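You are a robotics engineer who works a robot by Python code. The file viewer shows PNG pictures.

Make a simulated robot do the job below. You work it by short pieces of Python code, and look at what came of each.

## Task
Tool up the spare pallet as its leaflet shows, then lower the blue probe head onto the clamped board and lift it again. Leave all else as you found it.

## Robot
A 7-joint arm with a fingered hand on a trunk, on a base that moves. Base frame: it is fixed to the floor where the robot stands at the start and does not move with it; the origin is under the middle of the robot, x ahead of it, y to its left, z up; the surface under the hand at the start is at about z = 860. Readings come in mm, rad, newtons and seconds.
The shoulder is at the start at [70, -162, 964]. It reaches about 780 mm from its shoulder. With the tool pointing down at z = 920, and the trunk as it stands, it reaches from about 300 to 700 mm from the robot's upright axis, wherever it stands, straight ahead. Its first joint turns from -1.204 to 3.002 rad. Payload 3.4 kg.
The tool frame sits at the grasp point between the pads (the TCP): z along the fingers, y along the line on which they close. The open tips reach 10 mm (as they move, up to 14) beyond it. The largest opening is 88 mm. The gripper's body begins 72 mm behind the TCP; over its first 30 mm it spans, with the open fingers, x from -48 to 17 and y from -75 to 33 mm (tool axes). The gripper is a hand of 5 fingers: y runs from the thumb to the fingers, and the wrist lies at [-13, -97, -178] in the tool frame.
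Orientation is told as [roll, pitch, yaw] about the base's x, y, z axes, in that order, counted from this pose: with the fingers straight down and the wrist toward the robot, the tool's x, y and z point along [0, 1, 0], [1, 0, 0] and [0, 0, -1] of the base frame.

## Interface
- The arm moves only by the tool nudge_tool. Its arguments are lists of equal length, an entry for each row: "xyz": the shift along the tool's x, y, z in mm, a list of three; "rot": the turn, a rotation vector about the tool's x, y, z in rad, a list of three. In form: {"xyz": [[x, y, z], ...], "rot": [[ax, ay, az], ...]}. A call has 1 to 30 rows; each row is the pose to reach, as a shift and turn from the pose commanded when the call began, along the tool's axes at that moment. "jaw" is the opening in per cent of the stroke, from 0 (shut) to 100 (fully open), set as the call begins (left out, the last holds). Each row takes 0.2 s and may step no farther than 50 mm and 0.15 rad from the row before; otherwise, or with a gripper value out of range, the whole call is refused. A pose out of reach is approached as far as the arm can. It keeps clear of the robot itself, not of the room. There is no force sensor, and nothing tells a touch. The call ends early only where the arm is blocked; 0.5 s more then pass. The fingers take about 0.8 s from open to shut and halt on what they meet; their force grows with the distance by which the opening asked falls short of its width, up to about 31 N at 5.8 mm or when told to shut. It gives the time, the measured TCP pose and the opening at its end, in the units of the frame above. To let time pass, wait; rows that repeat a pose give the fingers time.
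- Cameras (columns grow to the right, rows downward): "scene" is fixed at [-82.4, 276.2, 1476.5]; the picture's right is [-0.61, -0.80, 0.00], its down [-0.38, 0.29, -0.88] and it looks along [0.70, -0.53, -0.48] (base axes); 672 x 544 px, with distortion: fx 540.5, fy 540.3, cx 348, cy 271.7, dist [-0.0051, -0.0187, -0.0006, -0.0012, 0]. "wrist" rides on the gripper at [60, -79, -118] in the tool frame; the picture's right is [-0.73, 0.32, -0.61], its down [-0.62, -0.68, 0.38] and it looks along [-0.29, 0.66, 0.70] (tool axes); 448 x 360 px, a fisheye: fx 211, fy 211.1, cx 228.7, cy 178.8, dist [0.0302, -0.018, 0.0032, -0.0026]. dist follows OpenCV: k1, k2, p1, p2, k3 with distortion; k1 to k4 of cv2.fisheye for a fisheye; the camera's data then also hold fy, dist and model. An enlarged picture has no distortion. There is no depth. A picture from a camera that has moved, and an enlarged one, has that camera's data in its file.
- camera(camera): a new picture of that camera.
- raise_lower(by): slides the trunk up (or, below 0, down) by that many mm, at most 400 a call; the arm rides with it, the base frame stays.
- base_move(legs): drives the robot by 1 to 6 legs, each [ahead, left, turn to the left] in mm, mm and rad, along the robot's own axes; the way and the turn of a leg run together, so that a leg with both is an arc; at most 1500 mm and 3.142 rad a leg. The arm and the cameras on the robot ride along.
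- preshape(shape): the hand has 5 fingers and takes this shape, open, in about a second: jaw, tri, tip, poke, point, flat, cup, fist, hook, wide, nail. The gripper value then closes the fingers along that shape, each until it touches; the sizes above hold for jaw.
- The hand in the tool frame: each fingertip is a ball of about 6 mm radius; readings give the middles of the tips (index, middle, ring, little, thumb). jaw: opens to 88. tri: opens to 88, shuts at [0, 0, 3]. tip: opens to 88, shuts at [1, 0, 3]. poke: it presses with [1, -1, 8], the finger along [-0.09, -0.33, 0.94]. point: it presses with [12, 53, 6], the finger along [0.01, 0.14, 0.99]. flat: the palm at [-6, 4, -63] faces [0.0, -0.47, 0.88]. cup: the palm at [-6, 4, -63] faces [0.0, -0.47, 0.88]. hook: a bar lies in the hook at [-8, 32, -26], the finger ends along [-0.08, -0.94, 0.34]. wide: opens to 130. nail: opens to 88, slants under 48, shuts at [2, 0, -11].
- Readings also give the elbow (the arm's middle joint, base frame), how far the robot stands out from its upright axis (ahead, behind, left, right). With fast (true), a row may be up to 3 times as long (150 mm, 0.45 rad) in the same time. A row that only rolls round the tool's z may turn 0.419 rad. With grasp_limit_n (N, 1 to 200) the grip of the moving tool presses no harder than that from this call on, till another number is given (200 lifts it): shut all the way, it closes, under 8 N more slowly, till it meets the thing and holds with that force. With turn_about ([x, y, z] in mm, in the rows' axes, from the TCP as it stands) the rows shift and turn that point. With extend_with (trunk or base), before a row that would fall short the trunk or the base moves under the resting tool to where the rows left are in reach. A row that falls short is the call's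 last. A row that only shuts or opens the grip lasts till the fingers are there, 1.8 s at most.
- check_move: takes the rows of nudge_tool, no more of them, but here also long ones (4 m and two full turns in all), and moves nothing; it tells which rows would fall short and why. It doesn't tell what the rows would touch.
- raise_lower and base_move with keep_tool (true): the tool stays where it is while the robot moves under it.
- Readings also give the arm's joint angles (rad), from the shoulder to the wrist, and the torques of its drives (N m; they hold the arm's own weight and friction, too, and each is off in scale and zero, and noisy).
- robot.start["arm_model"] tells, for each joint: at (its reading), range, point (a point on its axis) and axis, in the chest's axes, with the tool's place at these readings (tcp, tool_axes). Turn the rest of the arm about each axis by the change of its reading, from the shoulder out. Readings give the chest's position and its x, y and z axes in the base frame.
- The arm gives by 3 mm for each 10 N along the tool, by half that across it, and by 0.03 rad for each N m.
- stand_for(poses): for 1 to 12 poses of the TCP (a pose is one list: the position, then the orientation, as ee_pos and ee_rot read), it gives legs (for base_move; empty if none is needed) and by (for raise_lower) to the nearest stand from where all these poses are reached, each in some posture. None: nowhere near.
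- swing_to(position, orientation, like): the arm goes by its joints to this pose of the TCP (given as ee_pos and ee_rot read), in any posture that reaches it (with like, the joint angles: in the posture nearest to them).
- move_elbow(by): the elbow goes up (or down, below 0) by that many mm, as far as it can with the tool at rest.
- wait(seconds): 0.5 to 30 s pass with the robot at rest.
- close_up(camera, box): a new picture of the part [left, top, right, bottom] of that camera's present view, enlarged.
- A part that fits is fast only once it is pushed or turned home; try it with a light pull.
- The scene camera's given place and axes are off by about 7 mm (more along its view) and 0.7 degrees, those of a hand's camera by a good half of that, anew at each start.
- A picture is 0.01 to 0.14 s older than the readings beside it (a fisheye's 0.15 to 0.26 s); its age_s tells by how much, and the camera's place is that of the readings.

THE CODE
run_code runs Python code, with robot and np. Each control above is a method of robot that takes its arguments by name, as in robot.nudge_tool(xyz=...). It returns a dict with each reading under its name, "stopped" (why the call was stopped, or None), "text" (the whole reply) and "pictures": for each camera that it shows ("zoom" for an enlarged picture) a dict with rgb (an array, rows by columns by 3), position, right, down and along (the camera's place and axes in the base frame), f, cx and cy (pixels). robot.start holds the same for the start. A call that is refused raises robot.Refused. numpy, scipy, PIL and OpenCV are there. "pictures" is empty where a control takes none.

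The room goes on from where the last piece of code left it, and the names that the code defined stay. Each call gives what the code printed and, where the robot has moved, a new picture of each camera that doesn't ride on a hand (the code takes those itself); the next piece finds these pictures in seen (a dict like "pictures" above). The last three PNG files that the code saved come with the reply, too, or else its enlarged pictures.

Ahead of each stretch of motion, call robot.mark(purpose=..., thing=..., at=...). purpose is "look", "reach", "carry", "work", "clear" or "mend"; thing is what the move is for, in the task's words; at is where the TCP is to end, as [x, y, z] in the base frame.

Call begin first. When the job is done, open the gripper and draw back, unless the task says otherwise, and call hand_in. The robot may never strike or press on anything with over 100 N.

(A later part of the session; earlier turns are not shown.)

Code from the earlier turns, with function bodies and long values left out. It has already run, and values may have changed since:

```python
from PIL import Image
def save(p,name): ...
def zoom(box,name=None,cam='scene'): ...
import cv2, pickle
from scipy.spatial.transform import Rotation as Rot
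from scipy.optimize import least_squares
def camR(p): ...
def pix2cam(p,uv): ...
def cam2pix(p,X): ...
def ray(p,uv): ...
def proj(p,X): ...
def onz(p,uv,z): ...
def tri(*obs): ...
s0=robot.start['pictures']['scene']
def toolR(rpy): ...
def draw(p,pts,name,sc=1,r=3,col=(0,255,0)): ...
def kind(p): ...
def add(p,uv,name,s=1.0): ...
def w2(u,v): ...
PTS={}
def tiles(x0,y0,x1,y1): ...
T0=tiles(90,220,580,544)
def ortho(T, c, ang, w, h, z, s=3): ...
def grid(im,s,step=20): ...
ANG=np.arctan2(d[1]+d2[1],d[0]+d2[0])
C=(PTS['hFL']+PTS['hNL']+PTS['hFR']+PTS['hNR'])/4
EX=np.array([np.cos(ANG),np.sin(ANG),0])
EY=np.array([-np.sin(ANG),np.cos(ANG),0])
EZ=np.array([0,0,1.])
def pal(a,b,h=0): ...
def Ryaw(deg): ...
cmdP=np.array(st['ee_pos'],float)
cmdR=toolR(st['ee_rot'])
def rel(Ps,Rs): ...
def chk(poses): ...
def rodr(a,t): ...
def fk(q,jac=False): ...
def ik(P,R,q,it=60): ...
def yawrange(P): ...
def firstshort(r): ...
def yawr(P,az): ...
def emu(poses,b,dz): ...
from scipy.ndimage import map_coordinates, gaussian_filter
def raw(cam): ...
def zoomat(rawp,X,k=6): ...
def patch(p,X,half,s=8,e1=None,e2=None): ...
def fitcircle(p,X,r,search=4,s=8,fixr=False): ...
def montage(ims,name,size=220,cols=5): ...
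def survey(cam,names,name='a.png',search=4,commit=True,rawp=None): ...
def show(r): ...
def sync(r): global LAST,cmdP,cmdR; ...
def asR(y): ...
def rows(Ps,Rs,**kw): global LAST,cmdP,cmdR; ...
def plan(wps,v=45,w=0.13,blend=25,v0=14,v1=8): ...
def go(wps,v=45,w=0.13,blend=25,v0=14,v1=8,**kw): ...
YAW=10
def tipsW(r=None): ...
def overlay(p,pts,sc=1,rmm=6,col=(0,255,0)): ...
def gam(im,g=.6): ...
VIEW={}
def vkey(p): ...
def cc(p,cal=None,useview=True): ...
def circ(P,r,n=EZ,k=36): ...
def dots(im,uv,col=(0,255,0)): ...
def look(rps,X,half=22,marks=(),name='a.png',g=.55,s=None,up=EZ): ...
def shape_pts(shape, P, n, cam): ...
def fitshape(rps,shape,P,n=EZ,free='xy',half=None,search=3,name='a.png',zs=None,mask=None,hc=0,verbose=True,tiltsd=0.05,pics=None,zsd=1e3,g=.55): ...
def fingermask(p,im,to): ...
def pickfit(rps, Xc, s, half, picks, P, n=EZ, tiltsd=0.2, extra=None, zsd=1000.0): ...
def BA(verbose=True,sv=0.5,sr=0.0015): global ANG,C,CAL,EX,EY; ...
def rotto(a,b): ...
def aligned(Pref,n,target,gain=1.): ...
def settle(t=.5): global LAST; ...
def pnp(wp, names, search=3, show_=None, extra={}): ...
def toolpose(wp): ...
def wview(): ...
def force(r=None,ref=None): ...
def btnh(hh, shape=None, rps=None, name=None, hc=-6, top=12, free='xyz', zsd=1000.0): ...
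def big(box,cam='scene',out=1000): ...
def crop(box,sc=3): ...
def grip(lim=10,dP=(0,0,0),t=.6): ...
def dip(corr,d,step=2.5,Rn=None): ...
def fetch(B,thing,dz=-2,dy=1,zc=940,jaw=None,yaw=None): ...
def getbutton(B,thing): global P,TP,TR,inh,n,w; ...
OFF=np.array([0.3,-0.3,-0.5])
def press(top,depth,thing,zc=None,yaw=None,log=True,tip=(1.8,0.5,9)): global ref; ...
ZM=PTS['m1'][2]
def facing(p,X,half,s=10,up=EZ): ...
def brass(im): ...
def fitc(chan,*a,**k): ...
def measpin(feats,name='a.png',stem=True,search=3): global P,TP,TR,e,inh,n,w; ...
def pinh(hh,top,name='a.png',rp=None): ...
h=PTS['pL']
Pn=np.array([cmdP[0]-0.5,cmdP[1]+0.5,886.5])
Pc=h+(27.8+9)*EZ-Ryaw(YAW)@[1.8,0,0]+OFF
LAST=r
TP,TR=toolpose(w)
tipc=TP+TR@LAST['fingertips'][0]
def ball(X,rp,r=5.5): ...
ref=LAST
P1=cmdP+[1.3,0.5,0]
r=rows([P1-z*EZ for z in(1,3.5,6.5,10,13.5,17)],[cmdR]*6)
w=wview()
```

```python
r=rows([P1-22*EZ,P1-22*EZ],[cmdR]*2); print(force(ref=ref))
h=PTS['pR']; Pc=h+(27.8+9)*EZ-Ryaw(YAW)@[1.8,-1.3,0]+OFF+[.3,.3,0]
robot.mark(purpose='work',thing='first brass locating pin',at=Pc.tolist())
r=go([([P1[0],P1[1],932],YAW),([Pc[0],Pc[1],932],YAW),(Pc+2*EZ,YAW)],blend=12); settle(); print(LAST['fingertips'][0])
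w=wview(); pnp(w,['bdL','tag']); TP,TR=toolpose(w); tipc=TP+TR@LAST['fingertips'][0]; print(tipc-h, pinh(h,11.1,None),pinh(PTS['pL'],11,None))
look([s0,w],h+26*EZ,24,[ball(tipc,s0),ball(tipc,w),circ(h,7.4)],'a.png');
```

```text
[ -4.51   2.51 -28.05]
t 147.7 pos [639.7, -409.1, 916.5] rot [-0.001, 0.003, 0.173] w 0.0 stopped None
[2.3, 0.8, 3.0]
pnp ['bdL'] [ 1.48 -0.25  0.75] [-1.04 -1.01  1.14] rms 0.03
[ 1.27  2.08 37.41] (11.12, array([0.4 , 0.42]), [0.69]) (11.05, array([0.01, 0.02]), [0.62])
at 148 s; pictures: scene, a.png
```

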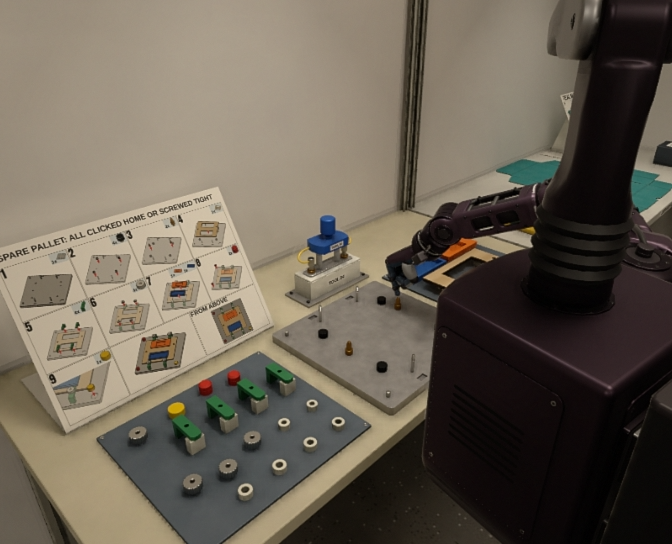

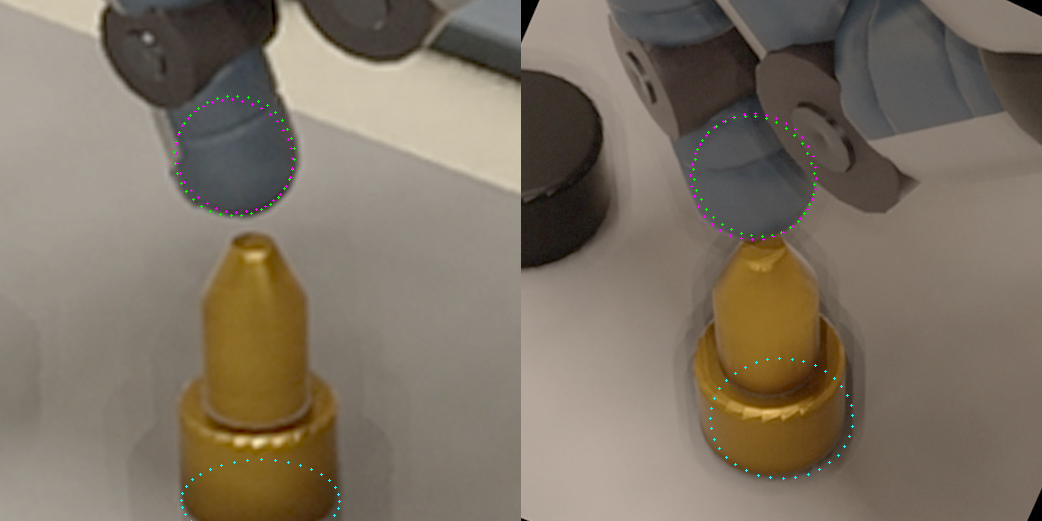

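```python
ref=LAST; P1=cmdP+[-0.9,-1.3,0]
r=rows([P1-z*EZ for z in(1,4,7,11,15,19,23,23)],[cmdR]*8); show(r); print(force(ref=ref),LAST['fingertips'][0],np.array(LAST['ee_pos'])-cmdP)
robot.mark(purpose='clear',thing='first brass locating pin',at=(P1+40*EZ).tolist())
r=go([(P1+40*EZ,YAW)]); settle()
w=wview(); pnp(w,['bdL','tag'])
print(pinh(h,11.1,None),pinh(PTS['pL'],11,None))
a=look([s0],PTS['pR']+12*EZ,20,[circ(PTS['pR'],7.4)],None);b=look([s0],PTS['pL']+12*EZ,20,[circ(PTS['pL'],7.4)],None);Image.fromarray(np.hstack([a,b])).save('a.png')
Image.fromarray(w['rgb']).resize((1120,900),Image.LANCZOS).save('b.png')
```

```text
t 149.9 pos [640.7, -408.5, 910.2] rot [-0.002, -0.021, 0.173] w 0.0 stopped None
[ -8.72   3.5  -24.89] [2.5, -2.5, 0.6] [ 1.02  2.12 17.84]
t 150.9 pos [637.0, -409.7, 956.1] rot [-0.001, 0.0, 0.172] w 0.0 stopped None
pnp ['bdL'] [ 0.84 -0.17  0.36] [-0.61 -0.89  0.81] rms 0.02
(11.19, array([-0.03, -0.03]), [1.0]) (11.05, array([0.01, 0.01]), [0.56])
at 151 s; pictures: scene, a.png, b.png
```

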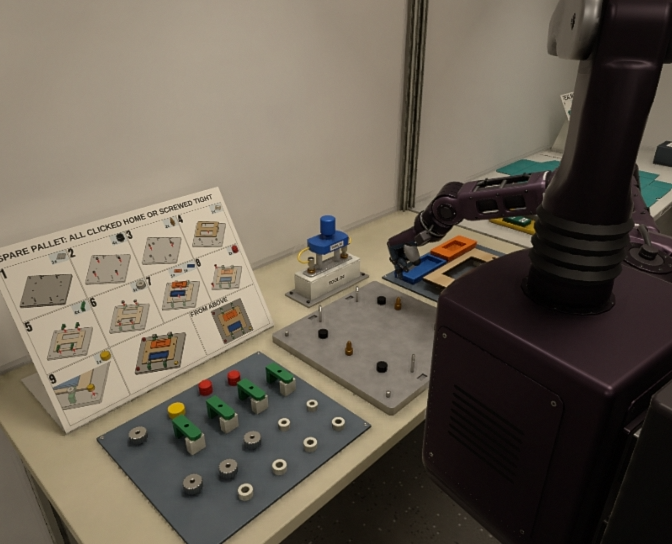

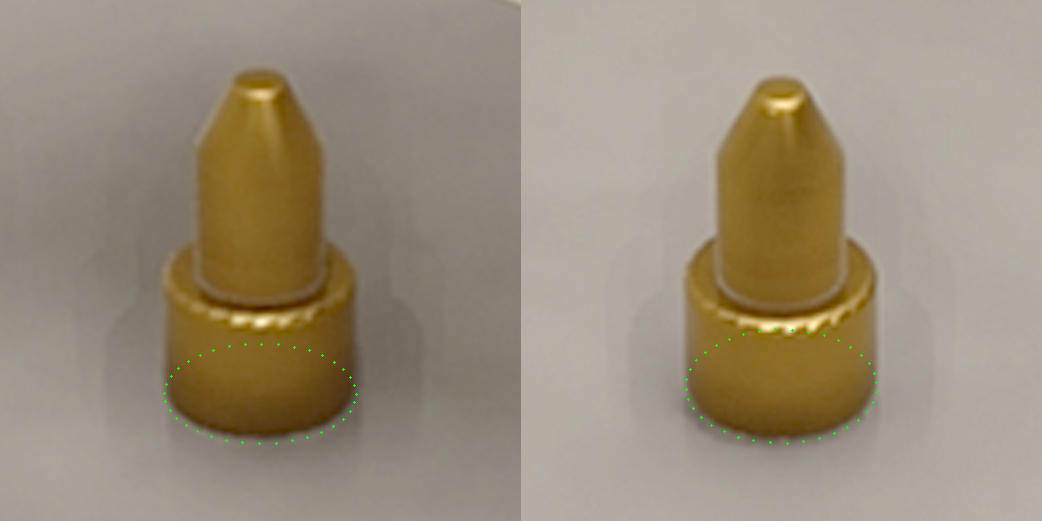

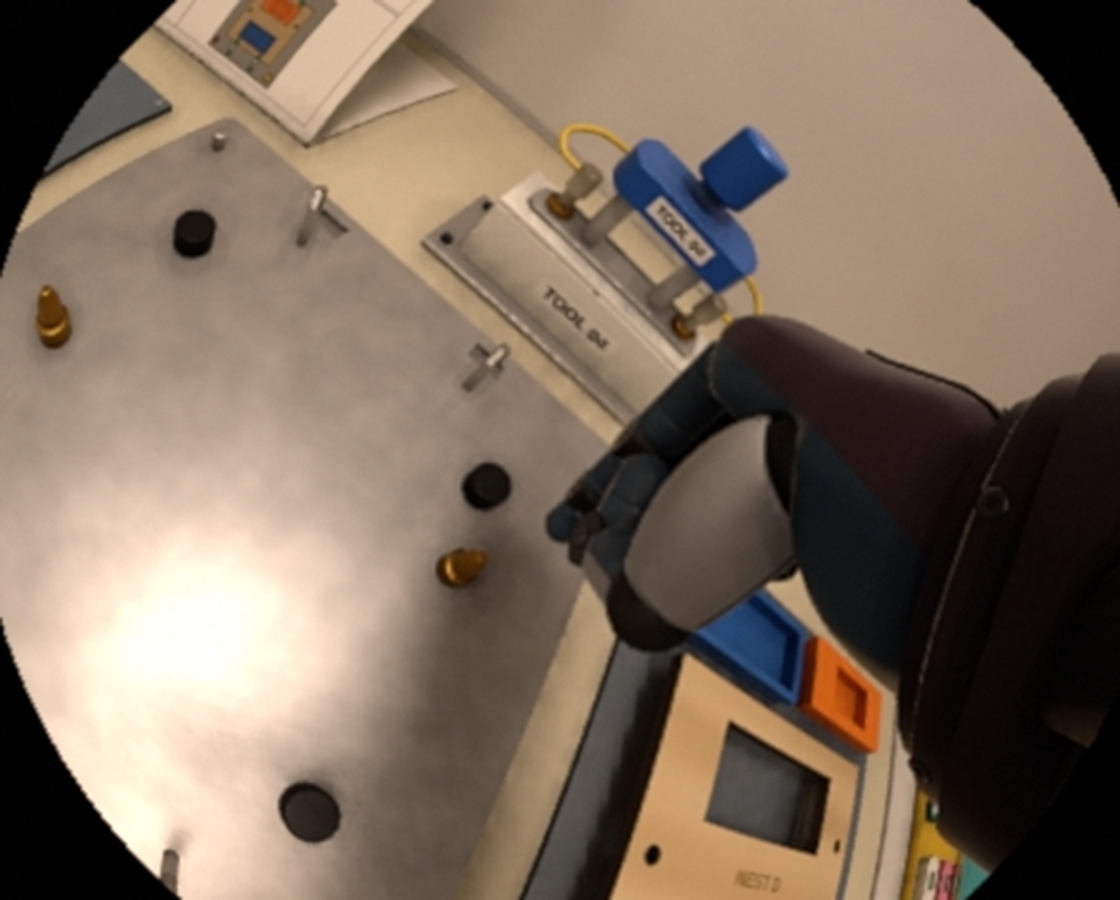

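```python
ims=[]
for k in('hNL','hFL','hFR'):
    ims.append(look([s0],PTS[k]+5*EZ,14,[circ(PTS[k],10),circ(PTS[k]+12*EZ,9.4)],None,g=.5,s=15))
row1=np.hstack(ims); ims=[]
for k,r_ in(('b1',10),('p1',9),('p2',9)):
    X=PTS[k].copy();X[2]=ZM
    ims.append(look([s0],X+5*EZ,14,[circ(X,r_),circ(X+10*EZ,r_-.3)],None,g=.8,s=15))
Image.fromarray(np.vstack([row1,np.hstack(ims)])).save('a.png')
look([w],PTS['hFR']+5*EZ,14,[circ(PTS['hFR'],10),circ(PTS['hFR']+12*EZ,9.4)],'b.png',g=.5,s=20);
```

```text
at 151 s; pictures: a.png, b.png
```

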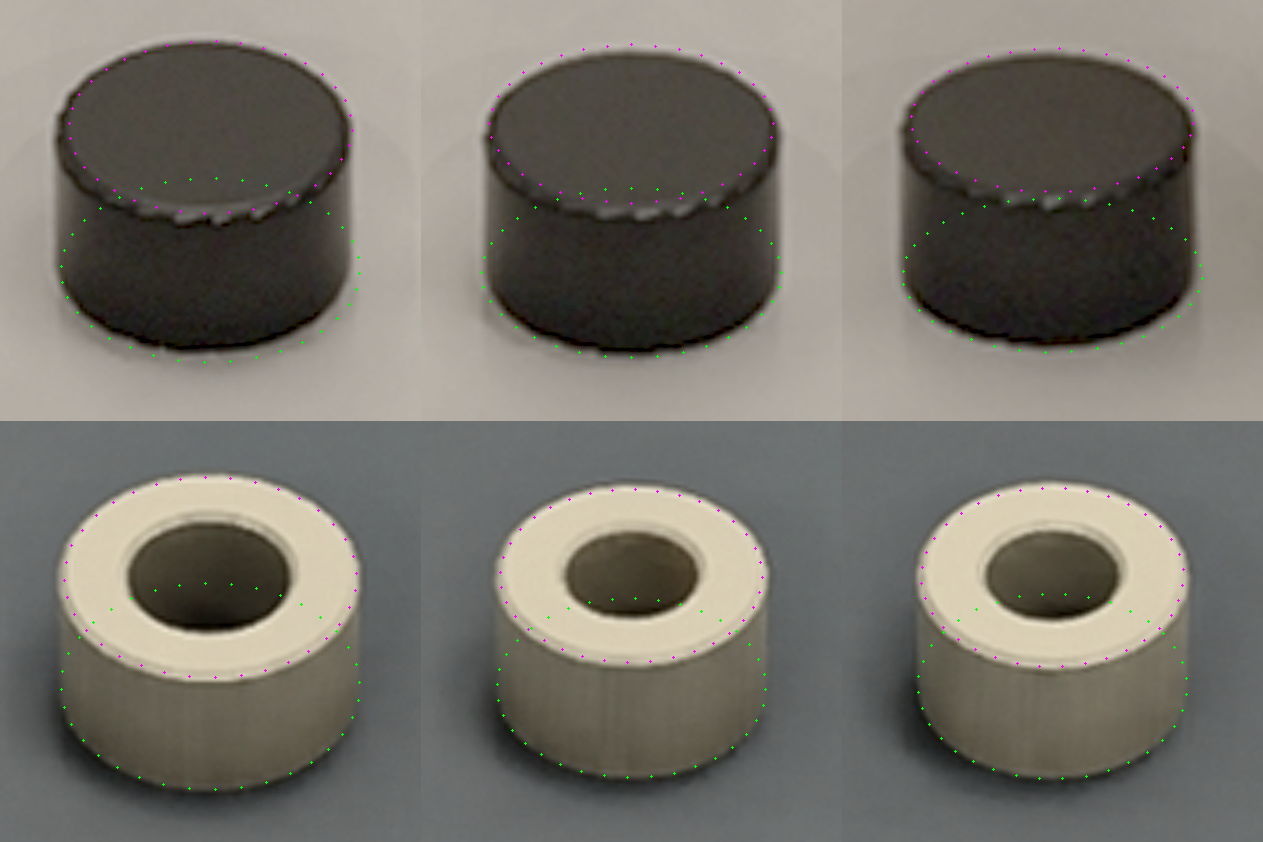

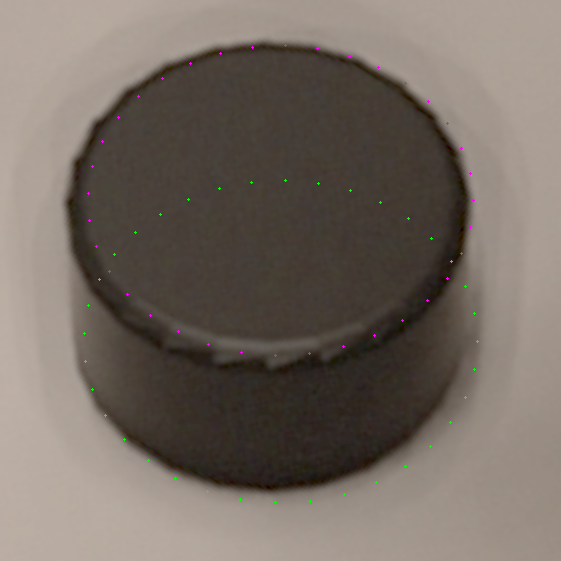

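```python
def tobench(X,O=None): 
    X=np.atleast_2d(X)-(C if O is None else O); return np.squeeze(np.c_[X@EX,X@EY,X[:,2]])
for k in('hFL','hFR','hNL','hNR','pL','pR','tag','pegN','pegF','bdL','bdR','c1','c2','c3','c4','m1','m2'): print(k,PTS[k],tobench(PTS[k]))
BC=PTS['bdL']-94*EY; print(BC)
Image.fromarray(grid(ortho(T0,BC,ANG,260,250,BC[2],4),4,10)).save('a.png')
# side-on look at the board's near-left corner for its thickness
X=BC-100*EX+110*EY
p=max(T0,key=lambda p:-np.abs(proj(cc(p),X)[0]-[336,272]).max())
im,n_=patch(p,X-8*EZ,30,12,-EY,-EZ); Image.fromarray(grid(gam(im,.45),12,5)).save('b.png')
```

```text
hFL [ 647.61 -221.4   877.05] [75.05 88.15  0.  ]
hFR [ 676.85 -395.23  877.05] [ 75.01 -88.12   0.  ]
hNL [ 499.63 -246.31  877.05] [-75.02  88.15  -0.  ]
hNR [ 528.9  -420.2   877.05] [-75.04 -88.18   0.  ]
pL [ 572.74 -227.92  877.05] [ 0.13 94.15  0.  ]
pR [ 638.39 -407.78  877.06] [ 35.   -94.11   0.  ]
tag [ 485.44 -470.08  877.05] [-126.18 -130.15    0.  ]
pegN [ 439.18 -207.93  887.71] [-128.26  136.04   10.66]
pegF [ 690.74 -165.67  887.71] [126.82 135.93  10.66]
bdL [ 587.1  -555.48  895.75] [ -40.11 -231.25   18.7 ]
bdR [ 652.71 -735.29  895.75] [  -5.27 -419.46   18.7 ]
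c1 [579.1  -83.83 899.35] [ 30.33 235.18  22.3 ]
c2 [569.11 -24.63 899.36] [ 30.31 295.22  22.3 ]
c3 [559.25  34.59 899.36] [ 30.42 355.26  22.3 ]
c4 [549.27  93.84 899.35] [ 30.42 415.33  22.3 ]
m1 [ 418.53 -144.    867.39] [-138.    202.51   -9.66]
m2 [ 485.22 -543.17  867.39] [-138.52 -202.2    -9.66]
[ 602.71 -648.18  895.75]
at 151 s; pictures: a.png, b.png
```

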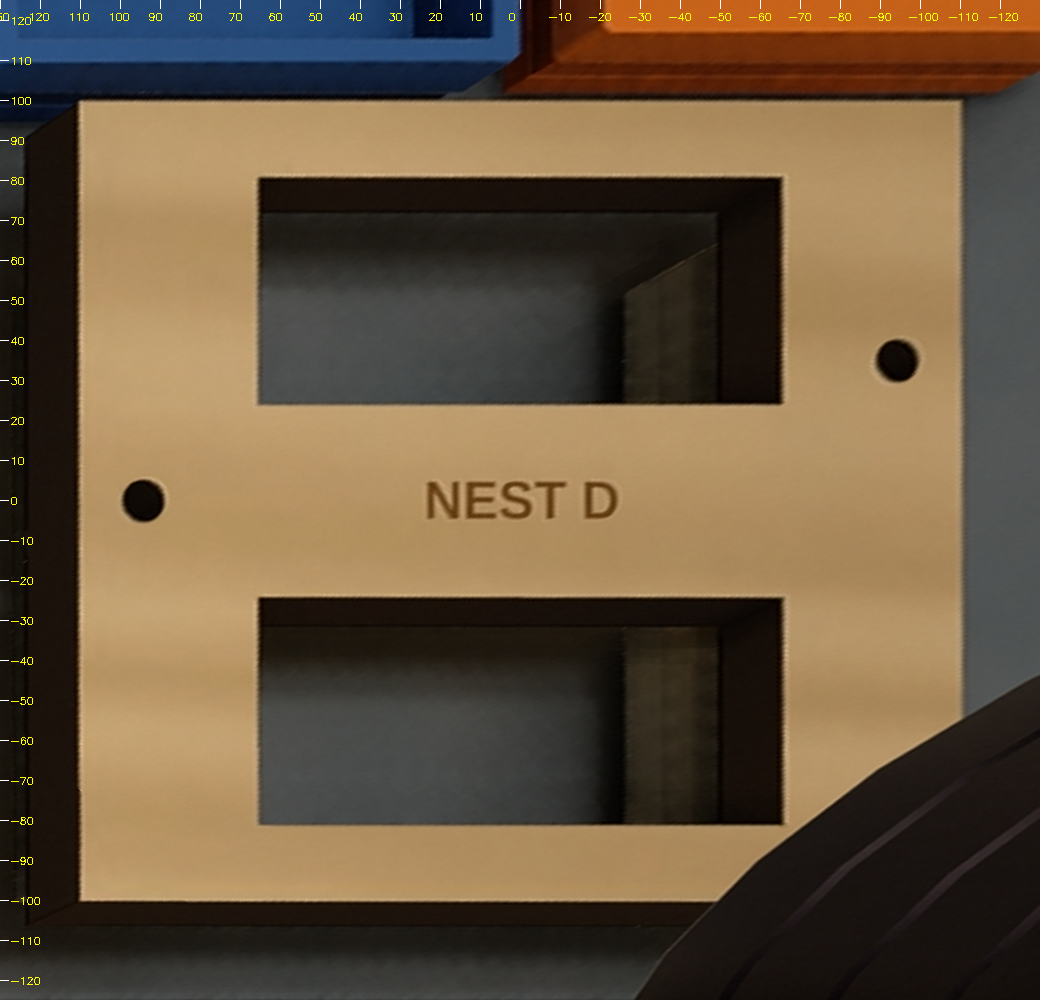

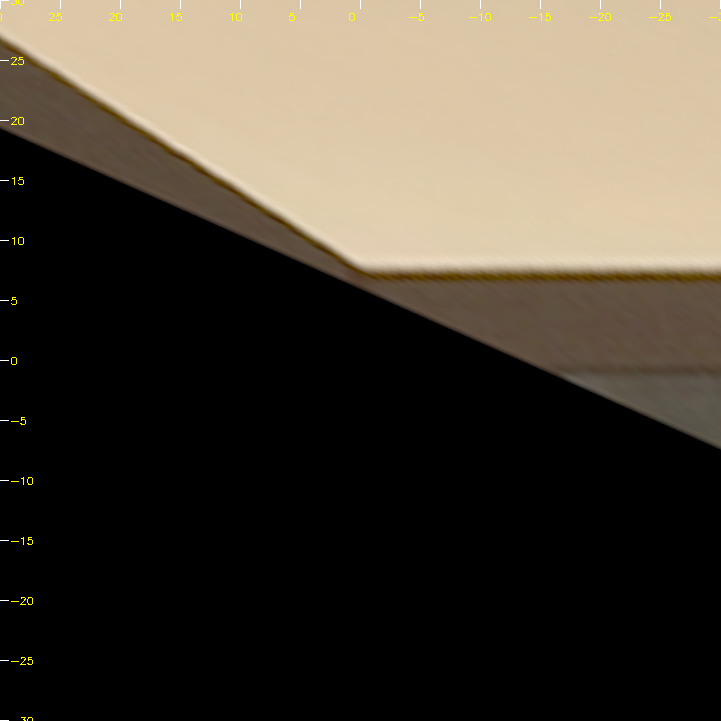

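```python
def seg(a,b,step=4,m=2):
    a,b=np.array(a,float),np.array(b,float);L=np.linalg.norm(b-a);t=(b-a)/L
    s=np.linspace(m,L-m,max(2,int(L/step)))[:,None];return a+s*t,np.tile(t,(len(s),1))
def rect(a0,a1,b0,b1,z,step=4,m=2):
    c=[(a0,b0,z),(a1,b0,z),(a1,b1,z),(a0,b1,z)];return [seg(c[i],c[(i+1)%4],step,m) for i in range(4)]
def ring(a,b,z,r,k=24):
    t=np.linspace(0,2*np.pi,k,endpoint=False);return [(np.c_[a+r*np.cos(t),b+r*np.sin(t),np.full(k,z)],np.c_[-np.sin(t),np.cos(t),0*t])]
def model(L): return np.vstack([l[0] for l in L]),np.vstack([l[1] for l in L])
def RB(): return np.c_[EX,EY,EZ]
def cover(rp,X,k):
    H,W=rp['rgb'].shape[:2]; uv=proj(cc(rp),X); cam=kind(rp); w_,h_=(W/k,H/k) if cam=='scene' else (W/k,W/k)
    todo=(uv[:,0]>6)&(uv[:,0]<W-6)&(uv[:,1]>6)&(uv[:,1]<H-6); own=np.full(len(X),-1); T=[]
    if cam=='wrist':
        v=(X-rp['position'])@camR(rp); todo&=np.degrees(np.arctan2(np.hypot(v[:,0],v[:,1]),v[:,2]))<58
    while todo.any() and len(T)<14:
        c=uv[todo]; inside=(np.abs(c[:,None]-c[None])<[w_*.4,h_*.4]).all(2); j=inside.sum(1).argmax(); m=c[inside[j]]; u,v=(m.min(0)+m.max(0))/2
        l=min(max(u-w_/2,0),W-w_);t=min(max(v-h_/2,0),H-h_)
        p=zoom([int(round(l)),int(round(t)),int(round(l+w_)),int(round(t+h_))],None,cam)
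        q=proj(cc(p),X);hh,ww=p['rgb'].shape[:2]; ok=todo&(q[:,0]>15)&(q[:,0]<ww-15)&(q[:,1]>15)&(q[:,1]<hh-15)
        own[ok]=len(T); p['f32']=gaussian_filter(gam(p['rgb'],.7).astype(np.float32),(.7,.7,0)); T.append(p); todo&=~ok; todo[np.where((uv==c[j]).all(1))[0]]=False
    return T,own
def edges(T,own,X,Tn,W,accept=None):
    # for each sample: a ray through the strongest edge nearby
    out=np.zeros((len(X),3));wt=np.zeros(len(X));t=np.arange(-W-.8,W+.81,.1);N=np.zeros((len(X),3))
    for j,p in enumerate(T):
        k=np.where(own==j)[0]
        if not len(k): continue
        q=cc(p);d=X[k]-q['position'];nr=np.cross(d,Tn[k]);nr/=np.linalg.norm(nr,axis=1,keepdims=True)+1e-9
        S=X[k][:,None]+t[None,:,None]*nr[:,None]; uv=proj(q,S.reshape(-1,3))
        col=np.stack([map_coordinates(p['f32'][...,c],[uv[:,1],uv[:,0]],order=1,mode='nearest') for c in range(3)],-1).reshape(len(k),len(t),3)
        g=np.linalg.norm(col[:,4:]-col[:,:-4],axis=2)[:,6:-6]; tt=t[8:-8]
        if accept is not None: g=g*accept(col[:,:-16],col[:,16:])
        i=g.argmax(1);m=g.max(1);ii=np.clip(i,1,len(tt)-2);a,b,c=g[np.arange(len(k)),ii-1],g[np.arange(len(k)),ii],g[np.arange(len(k)),ii+1]
        off=tt[ii]+.1*np.clip(.5*(a-c)/(a-2*b+c-1e-9),-1,1)
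        E=X[k]+off[:,None]*nr; out[k]=(E-q['position'])@camR(q); wt[k]=np.clip((m-4)/12,0,1)*((i>0)&(i<len(tt)-1))
    return out,wt
def fitmodel(rps,M,P,R,sd=(3,3,3,.03,.03,.03),search=4,k=None,accept=None,view=False,name=None,tiles_=None,tag='',vis=None):
    P=np.array(P,float);Q,Tn=M; sd=np.array(sd,float)
    CV=tiles_ or [cover(rp,P+Q@R.T,(k or 4) if kind(rp)=='wrist' else 6) for rp in rps]; fitmodel.CV=CV
    x=np.zeros(6); v0=VIEW.get(vkey(rps[0]),np.zeros(6)).copy()
    if view: x=v0.copy()
    def state(x):
        if view: VIEW[vkey(rps[0])]=x.copy(); return P,R
        return P+x[:3],Rot.from_rotvec(x[3:]).as_matrix()@R
    for W,fs in((search,search/4),(min(search,2),.4),(1,.2),(.6,.12)):
        p_,r_=state(x); E=[edges(T,own,p_+Q@r_.T,Tn@r_.T,W,accept) for T,own in CV]
        if vis is not None: E=[(e[0],e[1]*vis(rp,p_,r_)) for e,rp in zip(E,rps)]
        def res(x,split=False):
            p_,r_=state(x);X=p_+Q@r_.T;TT=Tn@r_.T;o=[]
            for rp,(e,wt) in zip(rps,E):
                q=cc(rp);nr=np.cross(e@camR(q).T,TT);nr/=np.linalg.norm(nr,axis=1,keepdims=True)+1e-9
                o.append(((X-q['position'])*nr).sum(1)*(1 if split else wt))
            return o if split else np.concatenate(o+[x/sd*fs*.7])
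        x=least_squares(res,x,loss='cauchy',f_scale=fs,x_scale=[1,1,1,.01,.01,.01]).x
    p_,r_=state(x); rr=res(x,True); ok=[(np.abs(a)<.25)&(e[1]>.2) for a,e in zip(rr,E)]
    fitmodel.n=[int(o.sum()) for o in ok]
    print(tag,'inliers',fitmodel.n,'of',[int((c[1]>=0).sum()) for c in CV],'x',x[:3],x[3:]*1000)
    if name:
        ims=[]
        for rp,o,c in zip(rps,ok,CV):
            X=p_+Q@r_.T; kk=c[1]>=0; uv=proj(cc(rp),X[kk]); lo,hi=uv.min(0)-8,uv.max(0)+8;H,Wd=rp['rgb'].shape[:2]
            p=zoom([int(max(lo[0],0)),int(max(lo[1],0)),int(min(hi[0],Wd)),int(min(hi[1],H))],None,kind(rp)); sc=680/p['rgb'].shape[0]
            im=np.ascontiguousarray(gam(cv2.resize(p['rgb'],None,fx=sc,fy=sc,interpolation=cv2.INTER_CUBIC),.7)); u=(proj(cc(p),X)+.5)*sc-.5
            dots(im,u[o]);dots(im,u[~o&kk],(255,0,0));ims.append(im)
        Image.fromarray(np.hstack(ims)).save(name)
    return p_,r_
BOARD=model(rect(-100,100,-110,110,0)+rect(24,80.8,-65.3,65.3,0)+rect(-80.8,-24,-65.3,65.3,0)+ring(0,94.1,0,5.25)+ring(35,-94.1,0,5.25))
def wood(c): return (c[...,0]>c[...,2]*1.2)&(c[...,0]>110)
def acc_board(a,b): return (wood(a)^wood(b))
Pb_,Rb_=fitmodel([w],BOARD,BC,RB(),sd=(3,3,.2,.002,.002,.02),accept=acc_board,name='a.png',tag='board')
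for b,dz in[((100,-340,0),230),((120,-350,0),230)]:
    print(emu([(BC+60*EZ,10),(BC,10),(BC+70*EZ,10),(C+90*EZ,10),(C+18*EZ,10)],(b[0]-58.2,b[1]+80.8,0),0))
```

```text
board inliers [216] of [249] x [-0.33  0.83  0.77] [-2.33  0.59 -1.43]
every row is in reach
every row is in reach
at 151 s; pictures: scene, a.png
```

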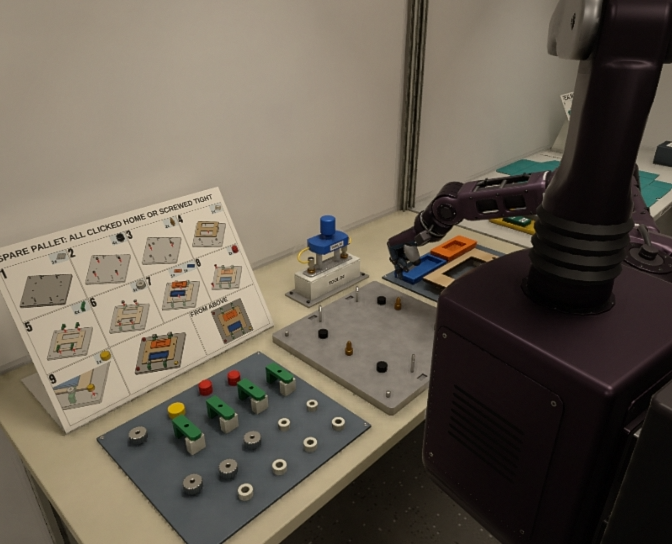

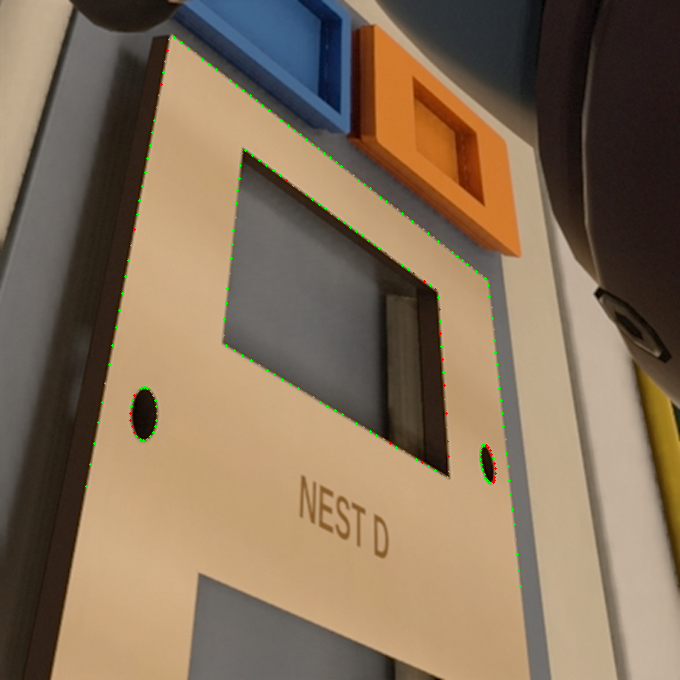

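```python
YB=np.degrees(ANG)
Pg=BC-2.5*EZ+Ryaw(YB)@[4.5,0,0]
robot.mark(purpose='reach',thing='nest board',at=Pg.tolist())
r=robot.base_move(legs=[[42,-262,0]]); show(r); print(r['robot x, y, heading'])
r=robot.preshape(shape='jaw'); sync(r)
r=go([([Pg[0],Pg[1],935],YB)],jaw=80); settle()
w=wview(); fitmodel([w],BOARD,BC,RB(),sd=(1,1,1,.002,.002,.002),accept=acc_board,view=True,name='a.png',tag='view')
TP,TR=toolpose(w); print(TP-cmdP,Rot.from_matrix(TR@cmdR.T).as_rotvec()*1000,LAST['fingertips'])
```

```text
t 153.9 pos [679.8, -671.0, 955.0] rot [-0.001, 0.0, 0.174] w 0.0 stopped None
[103.7, -340.8, 0.004]
t 156.3 pos [601.9, -643.9, 934.9] rot [-0.002, -0.004, 0.167] w 68.3 stopped None
view inliers [312] of [423] x [ 3.4  -1.    0.77] [-0.3  -1.66  2.12]
[ 2.75 -0.81  1.62] [-1.72 -4.24  1.16] [[4.8, 40.5, 2.6], [-8.8, 41.3, 3.6], [-22.2, 42.1, -0.3], [-36.9, 41.6, -13.0], [-0.6, -42.3, 1.2]]
at 157 s; pictures: scene, a.png
```

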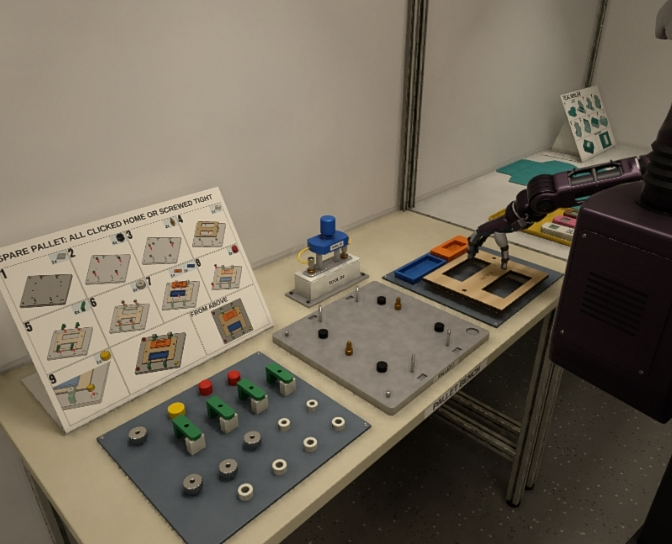

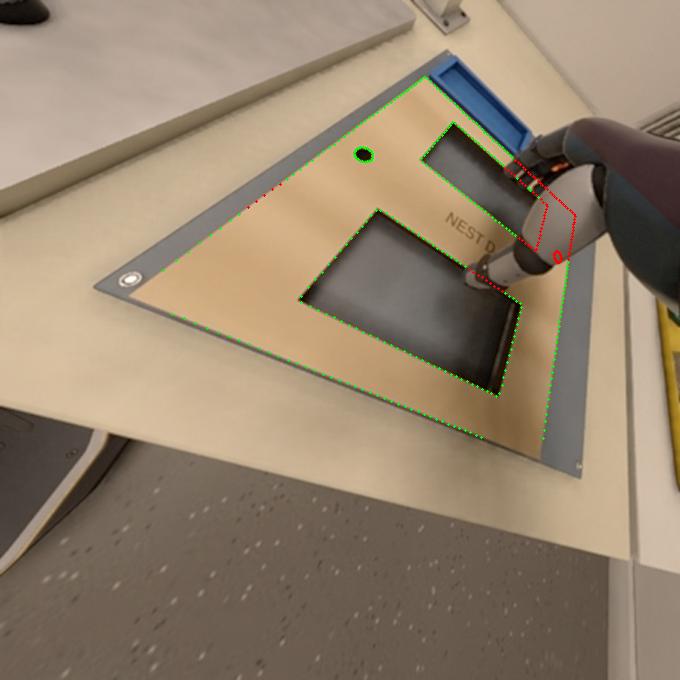

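```python
OFF=cmdP-TP
Pg=BC-3*EZ+Ryaw(YB)@[4.5,0.5,0]+OFF
r=go([(Pg,YB)],v=20)
grip(20,t=.6)
w=wview(); Pb_,Rb_=fitmodel([s0],BOARD,BC,RB(),sd=(3,3,.1,.002,.002,.02),accept=acc_board,tag='board')
fitmodel([w],BOARD,Pb_,Rb_,sd=(3,3,1,.002,.002,.002),accept=acc_board,view=True,name='a.png',tag='view')
TP,TR=toolpose(w); inb=(TR.T@(Pb_-TP),TR.T@Rb_); print(inb[0],TP-cmdP)
look([s0,w],BC,45,[],'b.png');
```

```text
t 158.0 pos [601.0, -642.6, 890.6] rot [-0.002, -0.004, 0.167] w 68.3 stopped None
grip 39.1 [[5.3, 26.2, 3.4], [-9.1, 27.2, 3.3], [-23.6, 27.5, -0.1], [-35.5, 21.8, -10.0], [0.0, -27.7, 1.7]]
board inliers [355] of [442] x [-1.4   1.55  1.  ] [ -0.73   0.71 -14.11]
view inliers [298] of [399] x [1.27 0.73 0.95] [-0.67  0.58 -0.35]
[-4.6  -0.28 -3.31] [1.13 0.78 2.3 ]
at 160 s; pictures: scene, a.png, b.png
```

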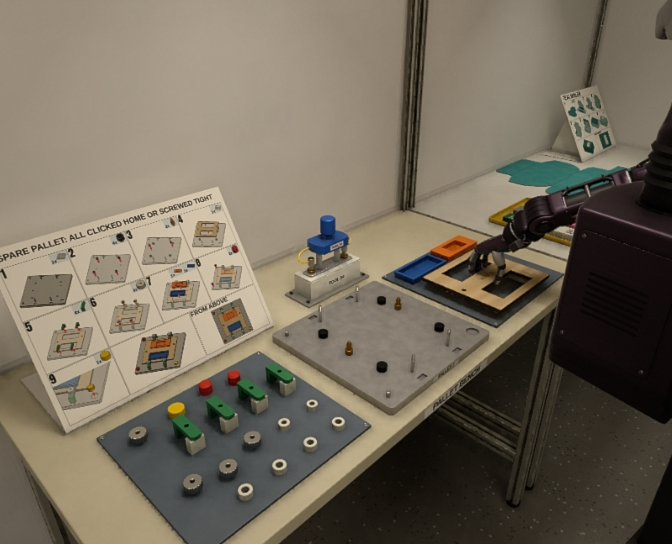

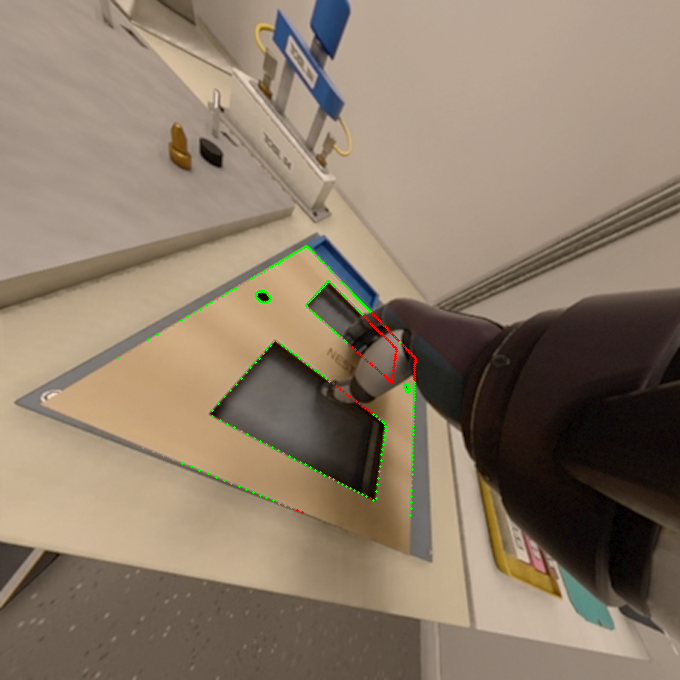

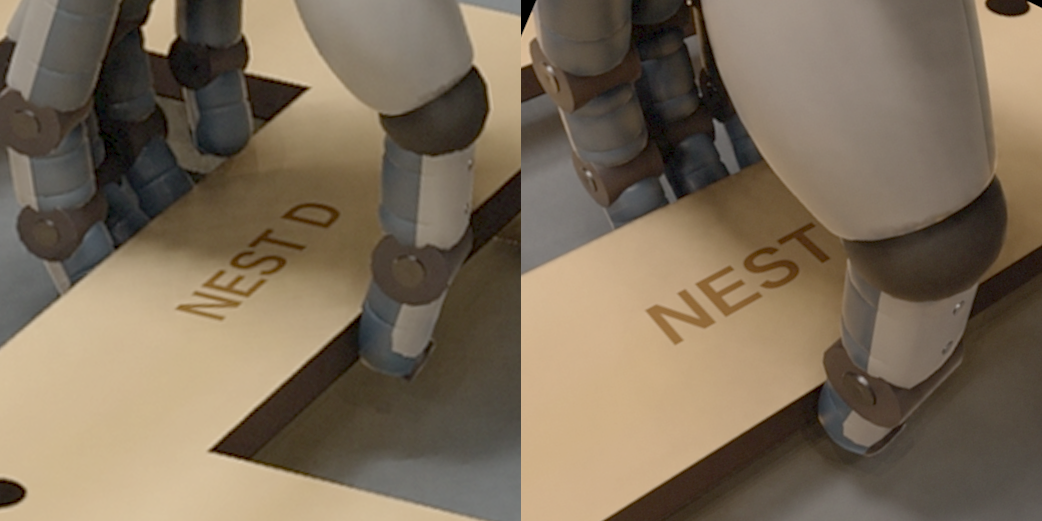

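```python
robot.mark(purpose='carry',thing='nest board',at=(C+18*EZ).tolist())
r=go([(cmdP+52*EZ,None)],v=16,v0=4,v1=5); settle(); print(LAST['fingertips'])
w=wview(); TP,TR=toolpose(w)
Pb_,Rb_=fitmodel([w],BOARD,TP+TR@inb[0],TR@inb[1],sd=(3,3,3,.05,.05,.05),search=7,accept=acc_board,name='a.png',tag='board')
inb=(TR.T@(Pb_-TP),TR.T@Rb_); print(inb[0],np.degrees(Rot.from_matrix(Rb_@RB().T).as_rotvec()))
```

```text
t 162.1 pos [599.2, -643.0, 942.4] rot [-0.001, -0.003, 0.169] w 38.4 stopped None
[[5.3, 26.2, 3.4], [-9.1, 27.2, 3.3], [-23.6, 27.5, -0.1], [-35.5, 21.8, -10.0], [0.0, -27.7, 1.7]]
board inliers [168] of [399] x [ 0.06 -0.16  0.01] [-19.76  -1.02   3.49]
[-4.77 -0.26 -3.32] [-1.11  0.07 -0.63]
at 163 s; pictures: scene, a.png
```

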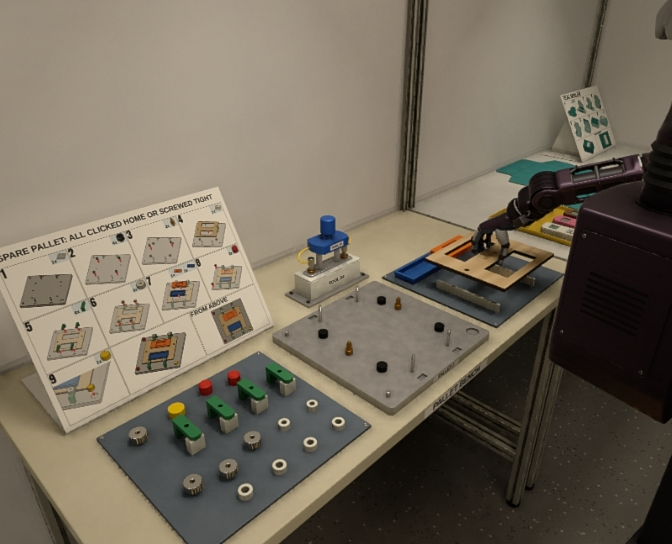

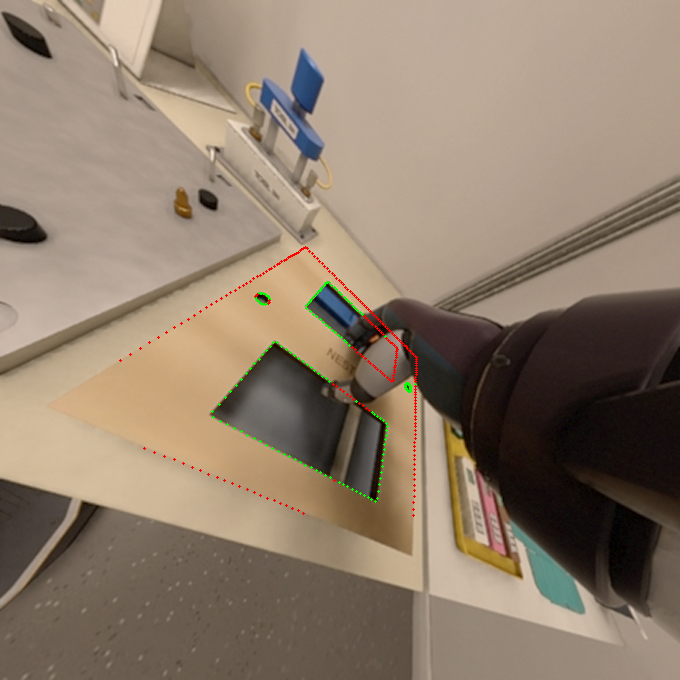

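```python
def place_cmd(inb,Pt,Rt,off):
    R=Rt@inb[1].T; dR=cmdR@TR.T
    return np.array(Pt)-R@inb[0]+off, dR@R
Pn,Rn=place_cmd(inb,C+42*EZ,RB(),np.array([-1,0,-1.]))
r=go([([Pn[0],Pn[1],cmdP[2]+2],Rn),(Pn,Rn)],v=32,v0=6,v1=4,blend=14); settle(); print(LAST['fingertips'])
w=wview()
# static pallet features for the view's pose
def pocket(a,b): return rect(a-5.4,a+5.4,b-9.4,b+9.4,0,2,1)
PAL=model([s for a in(-139,139) for b in(-54.8,54.8) for s in pocket(a,b)]+ring(-126.18,-130.15,0,13.2,36)+rect(-152.6,152.6,-154.6,154.6,0,6,8))
_=fitmodel([s0],PAL,C,RB(),sd=(.01,.01,.01,1e-5,1e-5,1e-5),search=1.5,name='b.png',tag='pal/scene')
TP,TR=toolpose(w)
Pb_,Rb_=fitmodel([s0],BOARD,TP+TR@inb[0],TR@inb[1],sd=(3,3,3,.05,.05,.05),search=6,accept=acc_board,name='a.png',tag='board')
print(tobench(Pb_),np.degrees(Rot.from_matrix(RB().T@Rb_).as_rotvec()))
Image.fromarray(w['rgb']).resize((1120,900),Image.LANCZOS).save('c.png')
```

```text
t 165.7 pos [588.2, -314.3, 914.6] rot [0.02, -0.008, 0.183] w 38.4 stopped None
[[5.3, 26.2, 3.4], [-9.1, 27.2, 3.3], [-23.6, 27.5, -0.1], [-35.5, 21.8, -10.0], [-1.1, -27.7, 1.5]]
pal/scene inliers [173] of [350] x [-1.73  1.74  1.49] [-0.  0.  0.]
board inliers [282] of [442] x [-3.06  2.66  5.12] [-7.25  3.97 -7.03]
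[-2.91  3.3  45.27] [-0.25  0.24 -0.22]
at 166 s; pictures: scene, b.png, a.png, c.png
```

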